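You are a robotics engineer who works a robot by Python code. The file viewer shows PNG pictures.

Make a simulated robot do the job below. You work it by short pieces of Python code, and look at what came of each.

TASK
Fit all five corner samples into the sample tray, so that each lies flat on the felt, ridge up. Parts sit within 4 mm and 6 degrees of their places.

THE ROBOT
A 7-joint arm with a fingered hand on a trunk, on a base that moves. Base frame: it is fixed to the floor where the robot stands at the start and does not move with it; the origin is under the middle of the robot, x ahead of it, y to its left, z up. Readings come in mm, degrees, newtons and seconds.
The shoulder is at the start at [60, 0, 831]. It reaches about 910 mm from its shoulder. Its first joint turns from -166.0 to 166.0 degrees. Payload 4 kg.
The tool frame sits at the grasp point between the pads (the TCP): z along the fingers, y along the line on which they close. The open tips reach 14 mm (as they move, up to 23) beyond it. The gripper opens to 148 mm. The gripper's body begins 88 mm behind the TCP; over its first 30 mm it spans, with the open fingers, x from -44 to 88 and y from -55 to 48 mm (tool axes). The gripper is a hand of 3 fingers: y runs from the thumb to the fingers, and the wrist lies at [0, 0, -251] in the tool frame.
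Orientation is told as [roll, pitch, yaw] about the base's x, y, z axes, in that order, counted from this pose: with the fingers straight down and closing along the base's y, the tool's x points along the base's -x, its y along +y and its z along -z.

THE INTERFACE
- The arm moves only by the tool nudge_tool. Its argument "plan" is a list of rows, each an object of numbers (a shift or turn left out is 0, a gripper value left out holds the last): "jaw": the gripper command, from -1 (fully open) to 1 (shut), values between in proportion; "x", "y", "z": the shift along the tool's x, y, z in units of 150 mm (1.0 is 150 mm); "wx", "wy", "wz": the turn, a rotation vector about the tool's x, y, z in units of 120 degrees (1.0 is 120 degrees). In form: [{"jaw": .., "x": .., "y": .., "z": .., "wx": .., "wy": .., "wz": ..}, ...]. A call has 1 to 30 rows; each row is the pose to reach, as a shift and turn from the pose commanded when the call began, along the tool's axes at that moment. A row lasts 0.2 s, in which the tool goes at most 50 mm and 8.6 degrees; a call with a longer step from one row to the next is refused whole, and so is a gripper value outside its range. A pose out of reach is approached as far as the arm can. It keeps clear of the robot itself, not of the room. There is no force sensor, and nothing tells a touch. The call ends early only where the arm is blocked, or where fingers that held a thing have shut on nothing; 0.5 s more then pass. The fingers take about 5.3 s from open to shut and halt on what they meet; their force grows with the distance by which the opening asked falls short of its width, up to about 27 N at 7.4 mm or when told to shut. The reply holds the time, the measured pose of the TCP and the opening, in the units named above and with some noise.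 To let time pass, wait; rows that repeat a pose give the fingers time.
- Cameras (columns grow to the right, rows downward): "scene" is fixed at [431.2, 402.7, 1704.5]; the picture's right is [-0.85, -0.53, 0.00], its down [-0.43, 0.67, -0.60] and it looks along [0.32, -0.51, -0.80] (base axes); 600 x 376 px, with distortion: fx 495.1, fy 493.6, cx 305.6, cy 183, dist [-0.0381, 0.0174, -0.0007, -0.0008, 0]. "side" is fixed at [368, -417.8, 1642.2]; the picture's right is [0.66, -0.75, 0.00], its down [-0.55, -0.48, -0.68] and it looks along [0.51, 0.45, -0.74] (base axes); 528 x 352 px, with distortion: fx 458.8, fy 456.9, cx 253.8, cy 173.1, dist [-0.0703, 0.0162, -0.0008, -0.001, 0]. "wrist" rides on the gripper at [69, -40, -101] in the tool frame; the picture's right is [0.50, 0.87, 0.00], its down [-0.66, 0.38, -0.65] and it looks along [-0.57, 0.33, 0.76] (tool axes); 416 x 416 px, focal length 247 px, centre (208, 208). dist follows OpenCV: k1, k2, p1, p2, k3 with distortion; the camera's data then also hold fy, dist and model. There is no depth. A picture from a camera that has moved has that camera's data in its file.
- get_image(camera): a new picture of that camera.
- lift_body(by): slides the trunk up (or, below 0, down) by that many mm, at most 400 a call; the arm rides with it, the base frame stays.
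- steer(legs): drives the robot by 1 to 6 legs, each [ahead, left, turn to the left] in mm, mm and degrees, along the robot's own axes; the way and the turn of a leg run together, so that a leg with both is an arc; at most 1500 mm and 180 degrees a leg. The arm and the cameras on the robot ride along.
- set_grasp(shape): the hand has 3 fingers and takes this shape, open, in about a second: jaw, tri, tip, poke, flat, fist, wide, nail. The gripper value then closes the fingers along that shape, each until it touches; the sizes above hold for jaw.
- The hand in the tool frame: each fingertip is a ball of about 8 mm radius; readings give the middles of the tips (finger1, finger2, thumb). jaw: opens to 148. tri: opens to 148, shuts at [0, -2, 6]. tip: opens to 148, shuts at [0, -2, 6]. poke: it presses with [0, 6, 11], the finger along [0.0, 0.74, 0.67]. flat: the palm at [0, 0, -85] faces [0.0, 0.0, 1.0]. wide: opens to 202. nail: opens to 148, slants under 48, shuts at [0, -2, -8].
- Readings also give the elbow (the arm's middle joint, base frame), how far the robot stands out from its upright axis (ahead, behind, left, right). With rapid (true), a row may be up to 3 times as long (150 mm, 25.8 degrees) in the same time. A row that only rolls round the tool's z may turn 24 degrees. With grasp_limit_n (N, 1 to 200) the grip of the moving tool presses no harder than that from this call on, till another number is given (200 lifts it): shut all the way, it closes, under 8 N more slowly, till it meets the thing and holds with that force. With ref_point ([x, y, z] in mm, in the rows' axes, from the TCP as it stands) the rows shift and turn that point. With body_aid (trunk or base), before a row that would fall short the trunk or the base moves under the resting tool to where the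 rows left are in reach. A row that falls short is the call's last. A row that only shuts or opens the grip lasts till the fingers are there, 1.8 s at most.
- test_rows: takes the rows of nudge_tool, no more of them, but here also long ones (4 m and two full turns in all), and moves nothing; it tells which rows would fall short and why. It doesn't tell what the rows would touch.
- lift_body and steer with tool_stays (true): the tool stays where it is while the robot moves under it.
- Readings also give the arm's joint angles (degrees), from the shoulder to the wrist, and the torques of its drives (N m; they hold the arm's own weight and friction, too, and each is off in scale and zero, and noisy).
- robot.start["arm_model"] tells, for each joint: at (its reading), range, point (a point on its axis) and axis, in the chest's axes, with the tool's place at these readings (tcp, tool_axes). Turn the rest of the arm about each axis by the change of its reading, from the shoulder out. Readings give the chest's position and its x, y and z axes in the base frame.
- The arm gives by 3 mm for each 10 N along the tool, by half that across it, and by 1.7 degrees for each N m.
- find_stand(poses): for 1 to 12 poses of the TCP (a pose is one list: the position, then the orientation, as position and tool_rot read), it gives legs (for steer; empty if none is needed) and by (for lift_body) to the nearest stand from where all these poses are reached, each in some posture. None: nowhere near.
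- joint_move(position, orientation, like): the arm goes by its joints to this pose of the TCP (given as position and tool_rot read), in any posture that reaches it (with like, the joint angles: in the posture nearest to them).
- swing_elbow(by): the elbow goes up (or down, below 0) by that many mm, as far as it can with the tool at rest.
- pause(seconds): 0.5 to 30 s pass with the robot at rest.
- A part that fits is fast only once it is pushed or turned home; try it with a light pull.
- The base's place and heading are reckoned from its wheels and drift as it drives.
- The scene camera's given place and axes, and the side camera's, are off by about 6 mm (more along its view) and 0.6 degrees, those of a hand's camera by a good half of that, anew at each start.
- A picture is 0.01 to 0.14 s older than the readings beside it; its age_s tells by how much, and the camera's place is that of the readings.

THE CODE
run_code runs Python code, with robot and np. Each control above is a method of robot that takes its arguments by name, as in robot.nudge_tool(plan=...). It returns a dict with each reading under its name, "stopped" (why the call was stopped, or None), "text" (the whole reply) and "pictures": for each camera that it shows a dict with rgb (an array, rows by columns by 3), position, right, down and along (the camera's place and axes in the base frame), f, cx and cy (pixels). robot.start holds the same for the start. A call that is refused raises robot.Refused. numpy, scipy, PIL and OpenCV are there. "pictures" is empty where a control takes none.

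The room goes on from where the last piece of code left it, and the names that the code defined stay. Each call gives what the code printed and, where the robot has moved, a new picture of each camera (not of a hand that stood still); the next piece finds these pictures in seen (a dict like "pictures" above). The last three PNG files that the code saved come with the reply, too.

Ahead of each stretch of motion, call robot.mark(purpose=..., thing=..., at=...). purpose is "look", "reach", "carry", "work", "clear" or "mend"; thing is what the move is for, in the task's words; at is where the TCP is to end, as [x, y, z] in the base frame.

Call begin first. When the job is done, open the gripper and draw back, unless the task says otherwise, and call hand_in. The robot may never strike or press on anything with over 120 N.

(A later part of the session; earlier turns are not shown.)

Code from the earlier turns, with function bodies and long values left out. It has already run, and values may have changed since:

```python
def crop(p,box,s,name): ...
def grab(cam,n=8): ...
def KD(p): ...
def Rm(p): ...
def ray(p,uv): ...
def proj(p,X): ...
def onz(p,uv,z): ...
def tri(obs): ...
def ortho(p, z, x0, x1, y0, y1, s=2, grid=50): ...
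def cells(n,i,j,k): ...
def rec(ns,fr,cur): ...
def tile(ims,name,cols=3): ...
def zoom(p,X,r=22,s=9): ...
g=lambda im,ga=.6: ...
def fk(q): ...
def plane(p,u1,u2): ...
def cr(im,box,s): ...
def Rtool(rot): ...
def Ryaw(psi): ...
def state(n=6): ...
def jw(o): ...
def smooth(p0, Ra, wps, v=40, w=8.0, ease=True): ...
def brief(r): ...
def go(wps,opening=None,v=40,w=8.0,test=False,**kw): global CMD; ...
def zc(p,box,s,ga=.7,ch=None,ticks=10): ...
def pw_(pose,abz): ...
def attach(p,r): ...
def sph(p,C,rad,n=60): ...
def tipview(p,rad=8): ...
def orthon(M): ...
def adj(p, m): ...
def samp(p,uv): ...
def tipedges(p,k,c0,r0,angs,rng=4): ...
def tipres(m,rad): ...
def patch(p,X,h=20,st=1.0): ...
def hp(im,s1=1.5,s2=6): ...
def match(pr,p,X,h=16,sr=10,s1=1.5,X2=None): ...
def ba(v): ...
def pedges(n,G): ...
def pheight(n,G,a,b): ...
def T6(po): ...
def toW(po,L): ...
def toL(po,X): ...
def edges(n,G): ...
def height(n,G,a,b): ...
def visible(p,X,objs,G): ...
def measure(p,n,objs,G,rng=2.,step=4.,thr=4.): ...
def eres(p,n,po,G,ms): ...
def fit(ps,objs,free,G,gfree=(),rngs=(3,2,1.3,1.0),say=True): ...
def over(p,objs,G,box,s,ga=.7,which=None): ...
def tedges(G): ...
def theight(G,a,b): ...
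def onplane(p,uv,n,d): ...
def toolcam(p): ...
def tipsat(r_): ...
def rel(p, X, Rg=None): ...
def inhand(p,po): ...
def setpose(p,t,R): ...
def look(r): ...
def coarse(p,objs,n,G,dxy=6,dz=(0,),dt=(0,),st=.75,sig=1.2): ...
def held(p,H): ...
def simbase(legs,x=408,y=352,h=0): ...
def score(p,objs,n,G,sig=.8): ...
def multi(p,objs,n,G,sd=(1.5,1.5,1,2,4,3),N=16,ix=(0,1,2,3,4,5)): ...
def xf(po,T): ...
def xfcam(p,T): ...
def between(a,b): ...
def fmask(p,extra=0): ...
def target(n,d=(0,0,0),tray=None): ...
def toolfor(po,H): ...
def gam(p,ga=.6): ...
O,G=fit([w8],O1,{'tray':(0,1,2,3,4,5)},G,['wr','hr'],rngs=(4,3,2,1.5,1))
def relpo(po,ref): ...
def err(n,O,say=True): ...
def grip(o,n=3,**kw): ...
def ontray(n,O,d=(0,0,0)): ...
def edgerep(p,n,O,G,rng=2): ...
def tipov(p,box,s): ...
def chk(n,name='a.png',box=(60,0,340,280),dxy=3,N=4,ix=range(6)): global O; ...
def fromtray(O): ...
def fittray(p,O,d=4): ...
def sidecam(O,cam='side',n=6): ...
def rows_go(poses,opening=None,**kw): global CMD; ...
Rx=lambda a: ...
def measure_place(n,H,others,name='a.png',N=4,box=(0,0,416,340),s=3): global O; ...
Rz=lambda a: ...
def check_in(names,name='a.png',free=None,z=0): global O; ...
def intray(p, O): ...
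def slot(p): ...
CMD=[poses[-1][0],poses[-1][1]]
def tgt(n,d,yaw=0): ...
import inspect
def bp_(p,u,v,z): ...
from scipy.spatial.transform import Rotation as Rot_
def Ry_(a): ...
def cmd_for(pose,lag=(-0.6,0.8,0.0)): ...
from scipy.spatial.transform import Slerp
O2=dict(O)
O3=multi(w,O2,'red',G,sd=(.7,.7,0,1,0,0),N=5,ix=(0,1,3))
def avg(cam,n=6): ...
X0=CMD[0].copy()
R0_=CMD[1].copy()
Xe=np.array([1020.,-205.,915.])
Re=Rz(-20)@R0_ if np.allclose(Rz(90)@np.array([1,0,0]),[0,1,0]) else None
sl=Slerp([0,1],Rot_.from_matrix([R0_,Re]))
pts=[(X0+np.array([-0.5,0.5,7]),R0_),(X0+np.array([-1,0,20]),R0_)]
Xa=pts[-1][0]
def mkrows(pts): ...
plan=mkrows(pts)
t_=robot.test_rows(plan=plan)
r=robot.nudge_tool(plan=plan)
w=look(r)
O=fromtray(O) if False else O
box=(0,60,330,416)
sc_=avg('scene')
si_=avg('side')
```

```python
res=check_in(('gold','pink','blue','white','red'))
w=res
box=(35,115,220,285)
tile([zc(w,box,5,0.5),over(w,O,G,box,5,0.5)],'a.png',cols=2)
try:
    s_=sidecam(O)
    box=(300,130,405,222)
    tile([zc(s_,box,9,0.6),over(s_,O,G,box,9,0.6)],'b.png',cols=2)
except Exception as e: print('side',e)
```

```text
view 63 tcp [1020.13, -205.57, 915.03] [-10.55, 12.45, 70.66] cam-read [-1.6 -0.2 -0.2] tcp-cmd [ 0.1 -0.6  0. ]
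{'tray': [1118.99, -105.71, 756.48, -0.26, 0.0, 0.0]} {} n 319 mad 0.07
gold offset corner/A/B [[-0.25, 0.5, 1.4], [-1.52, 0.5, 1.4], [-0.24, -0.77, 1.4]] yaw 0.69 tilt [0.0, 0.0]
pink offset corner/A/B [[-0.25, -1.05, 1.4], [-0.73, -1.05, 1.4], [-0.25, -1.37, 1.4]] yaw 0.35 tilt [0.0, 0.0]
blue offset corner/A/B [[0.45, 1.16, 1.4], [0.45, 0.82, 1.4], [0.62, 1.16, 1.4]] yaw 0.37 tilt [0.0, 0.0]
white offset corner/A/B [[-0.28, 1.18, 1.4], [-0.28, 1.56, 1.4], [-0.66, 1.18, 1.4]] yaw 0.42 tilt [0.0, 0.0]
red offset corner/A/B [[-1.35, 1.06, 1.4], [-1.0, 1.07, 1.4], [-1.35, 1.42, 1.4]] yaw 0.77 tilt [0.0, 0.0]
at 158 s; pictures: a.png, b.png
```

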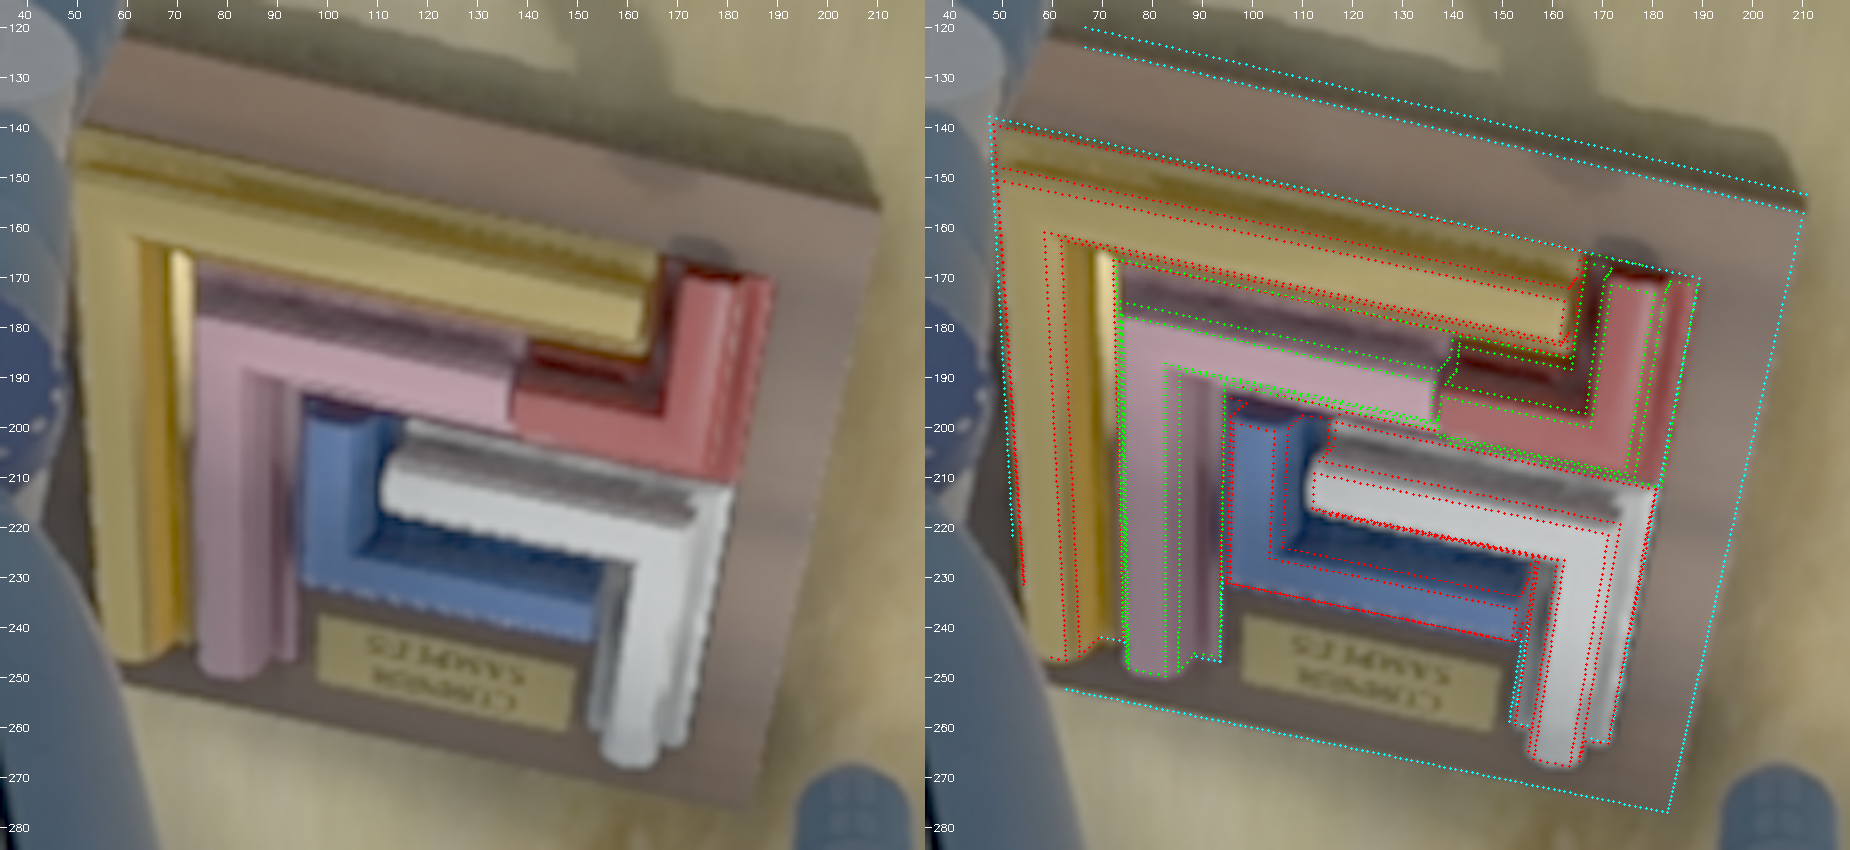

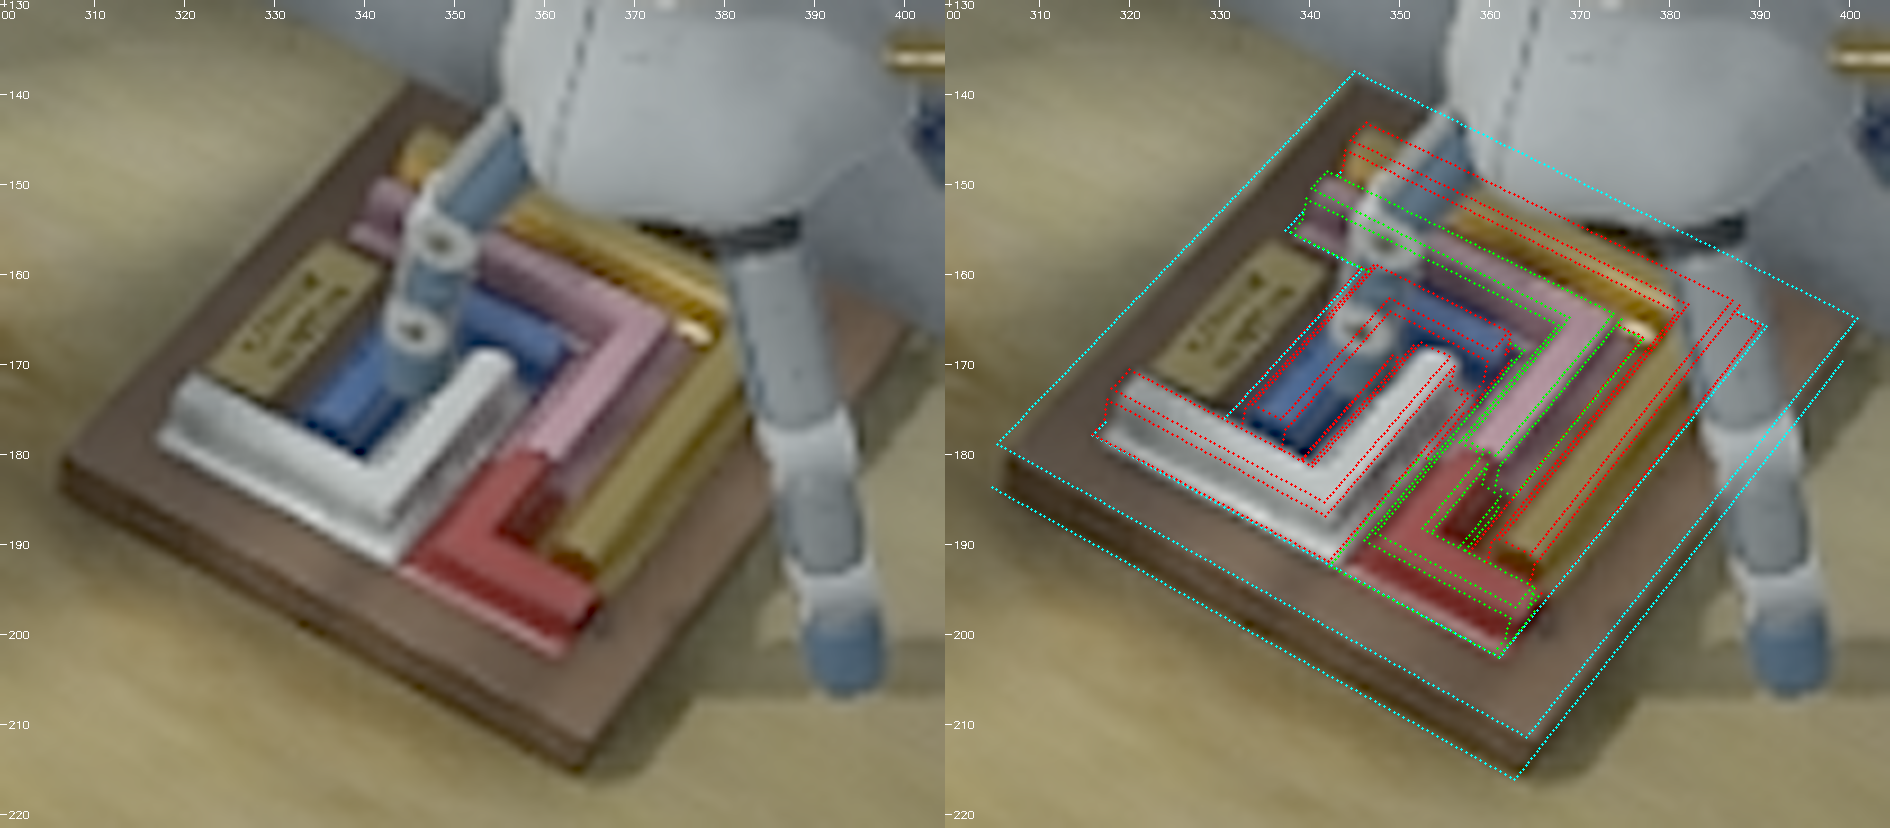

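Request:
hand_in()

```text
Handed in.
```

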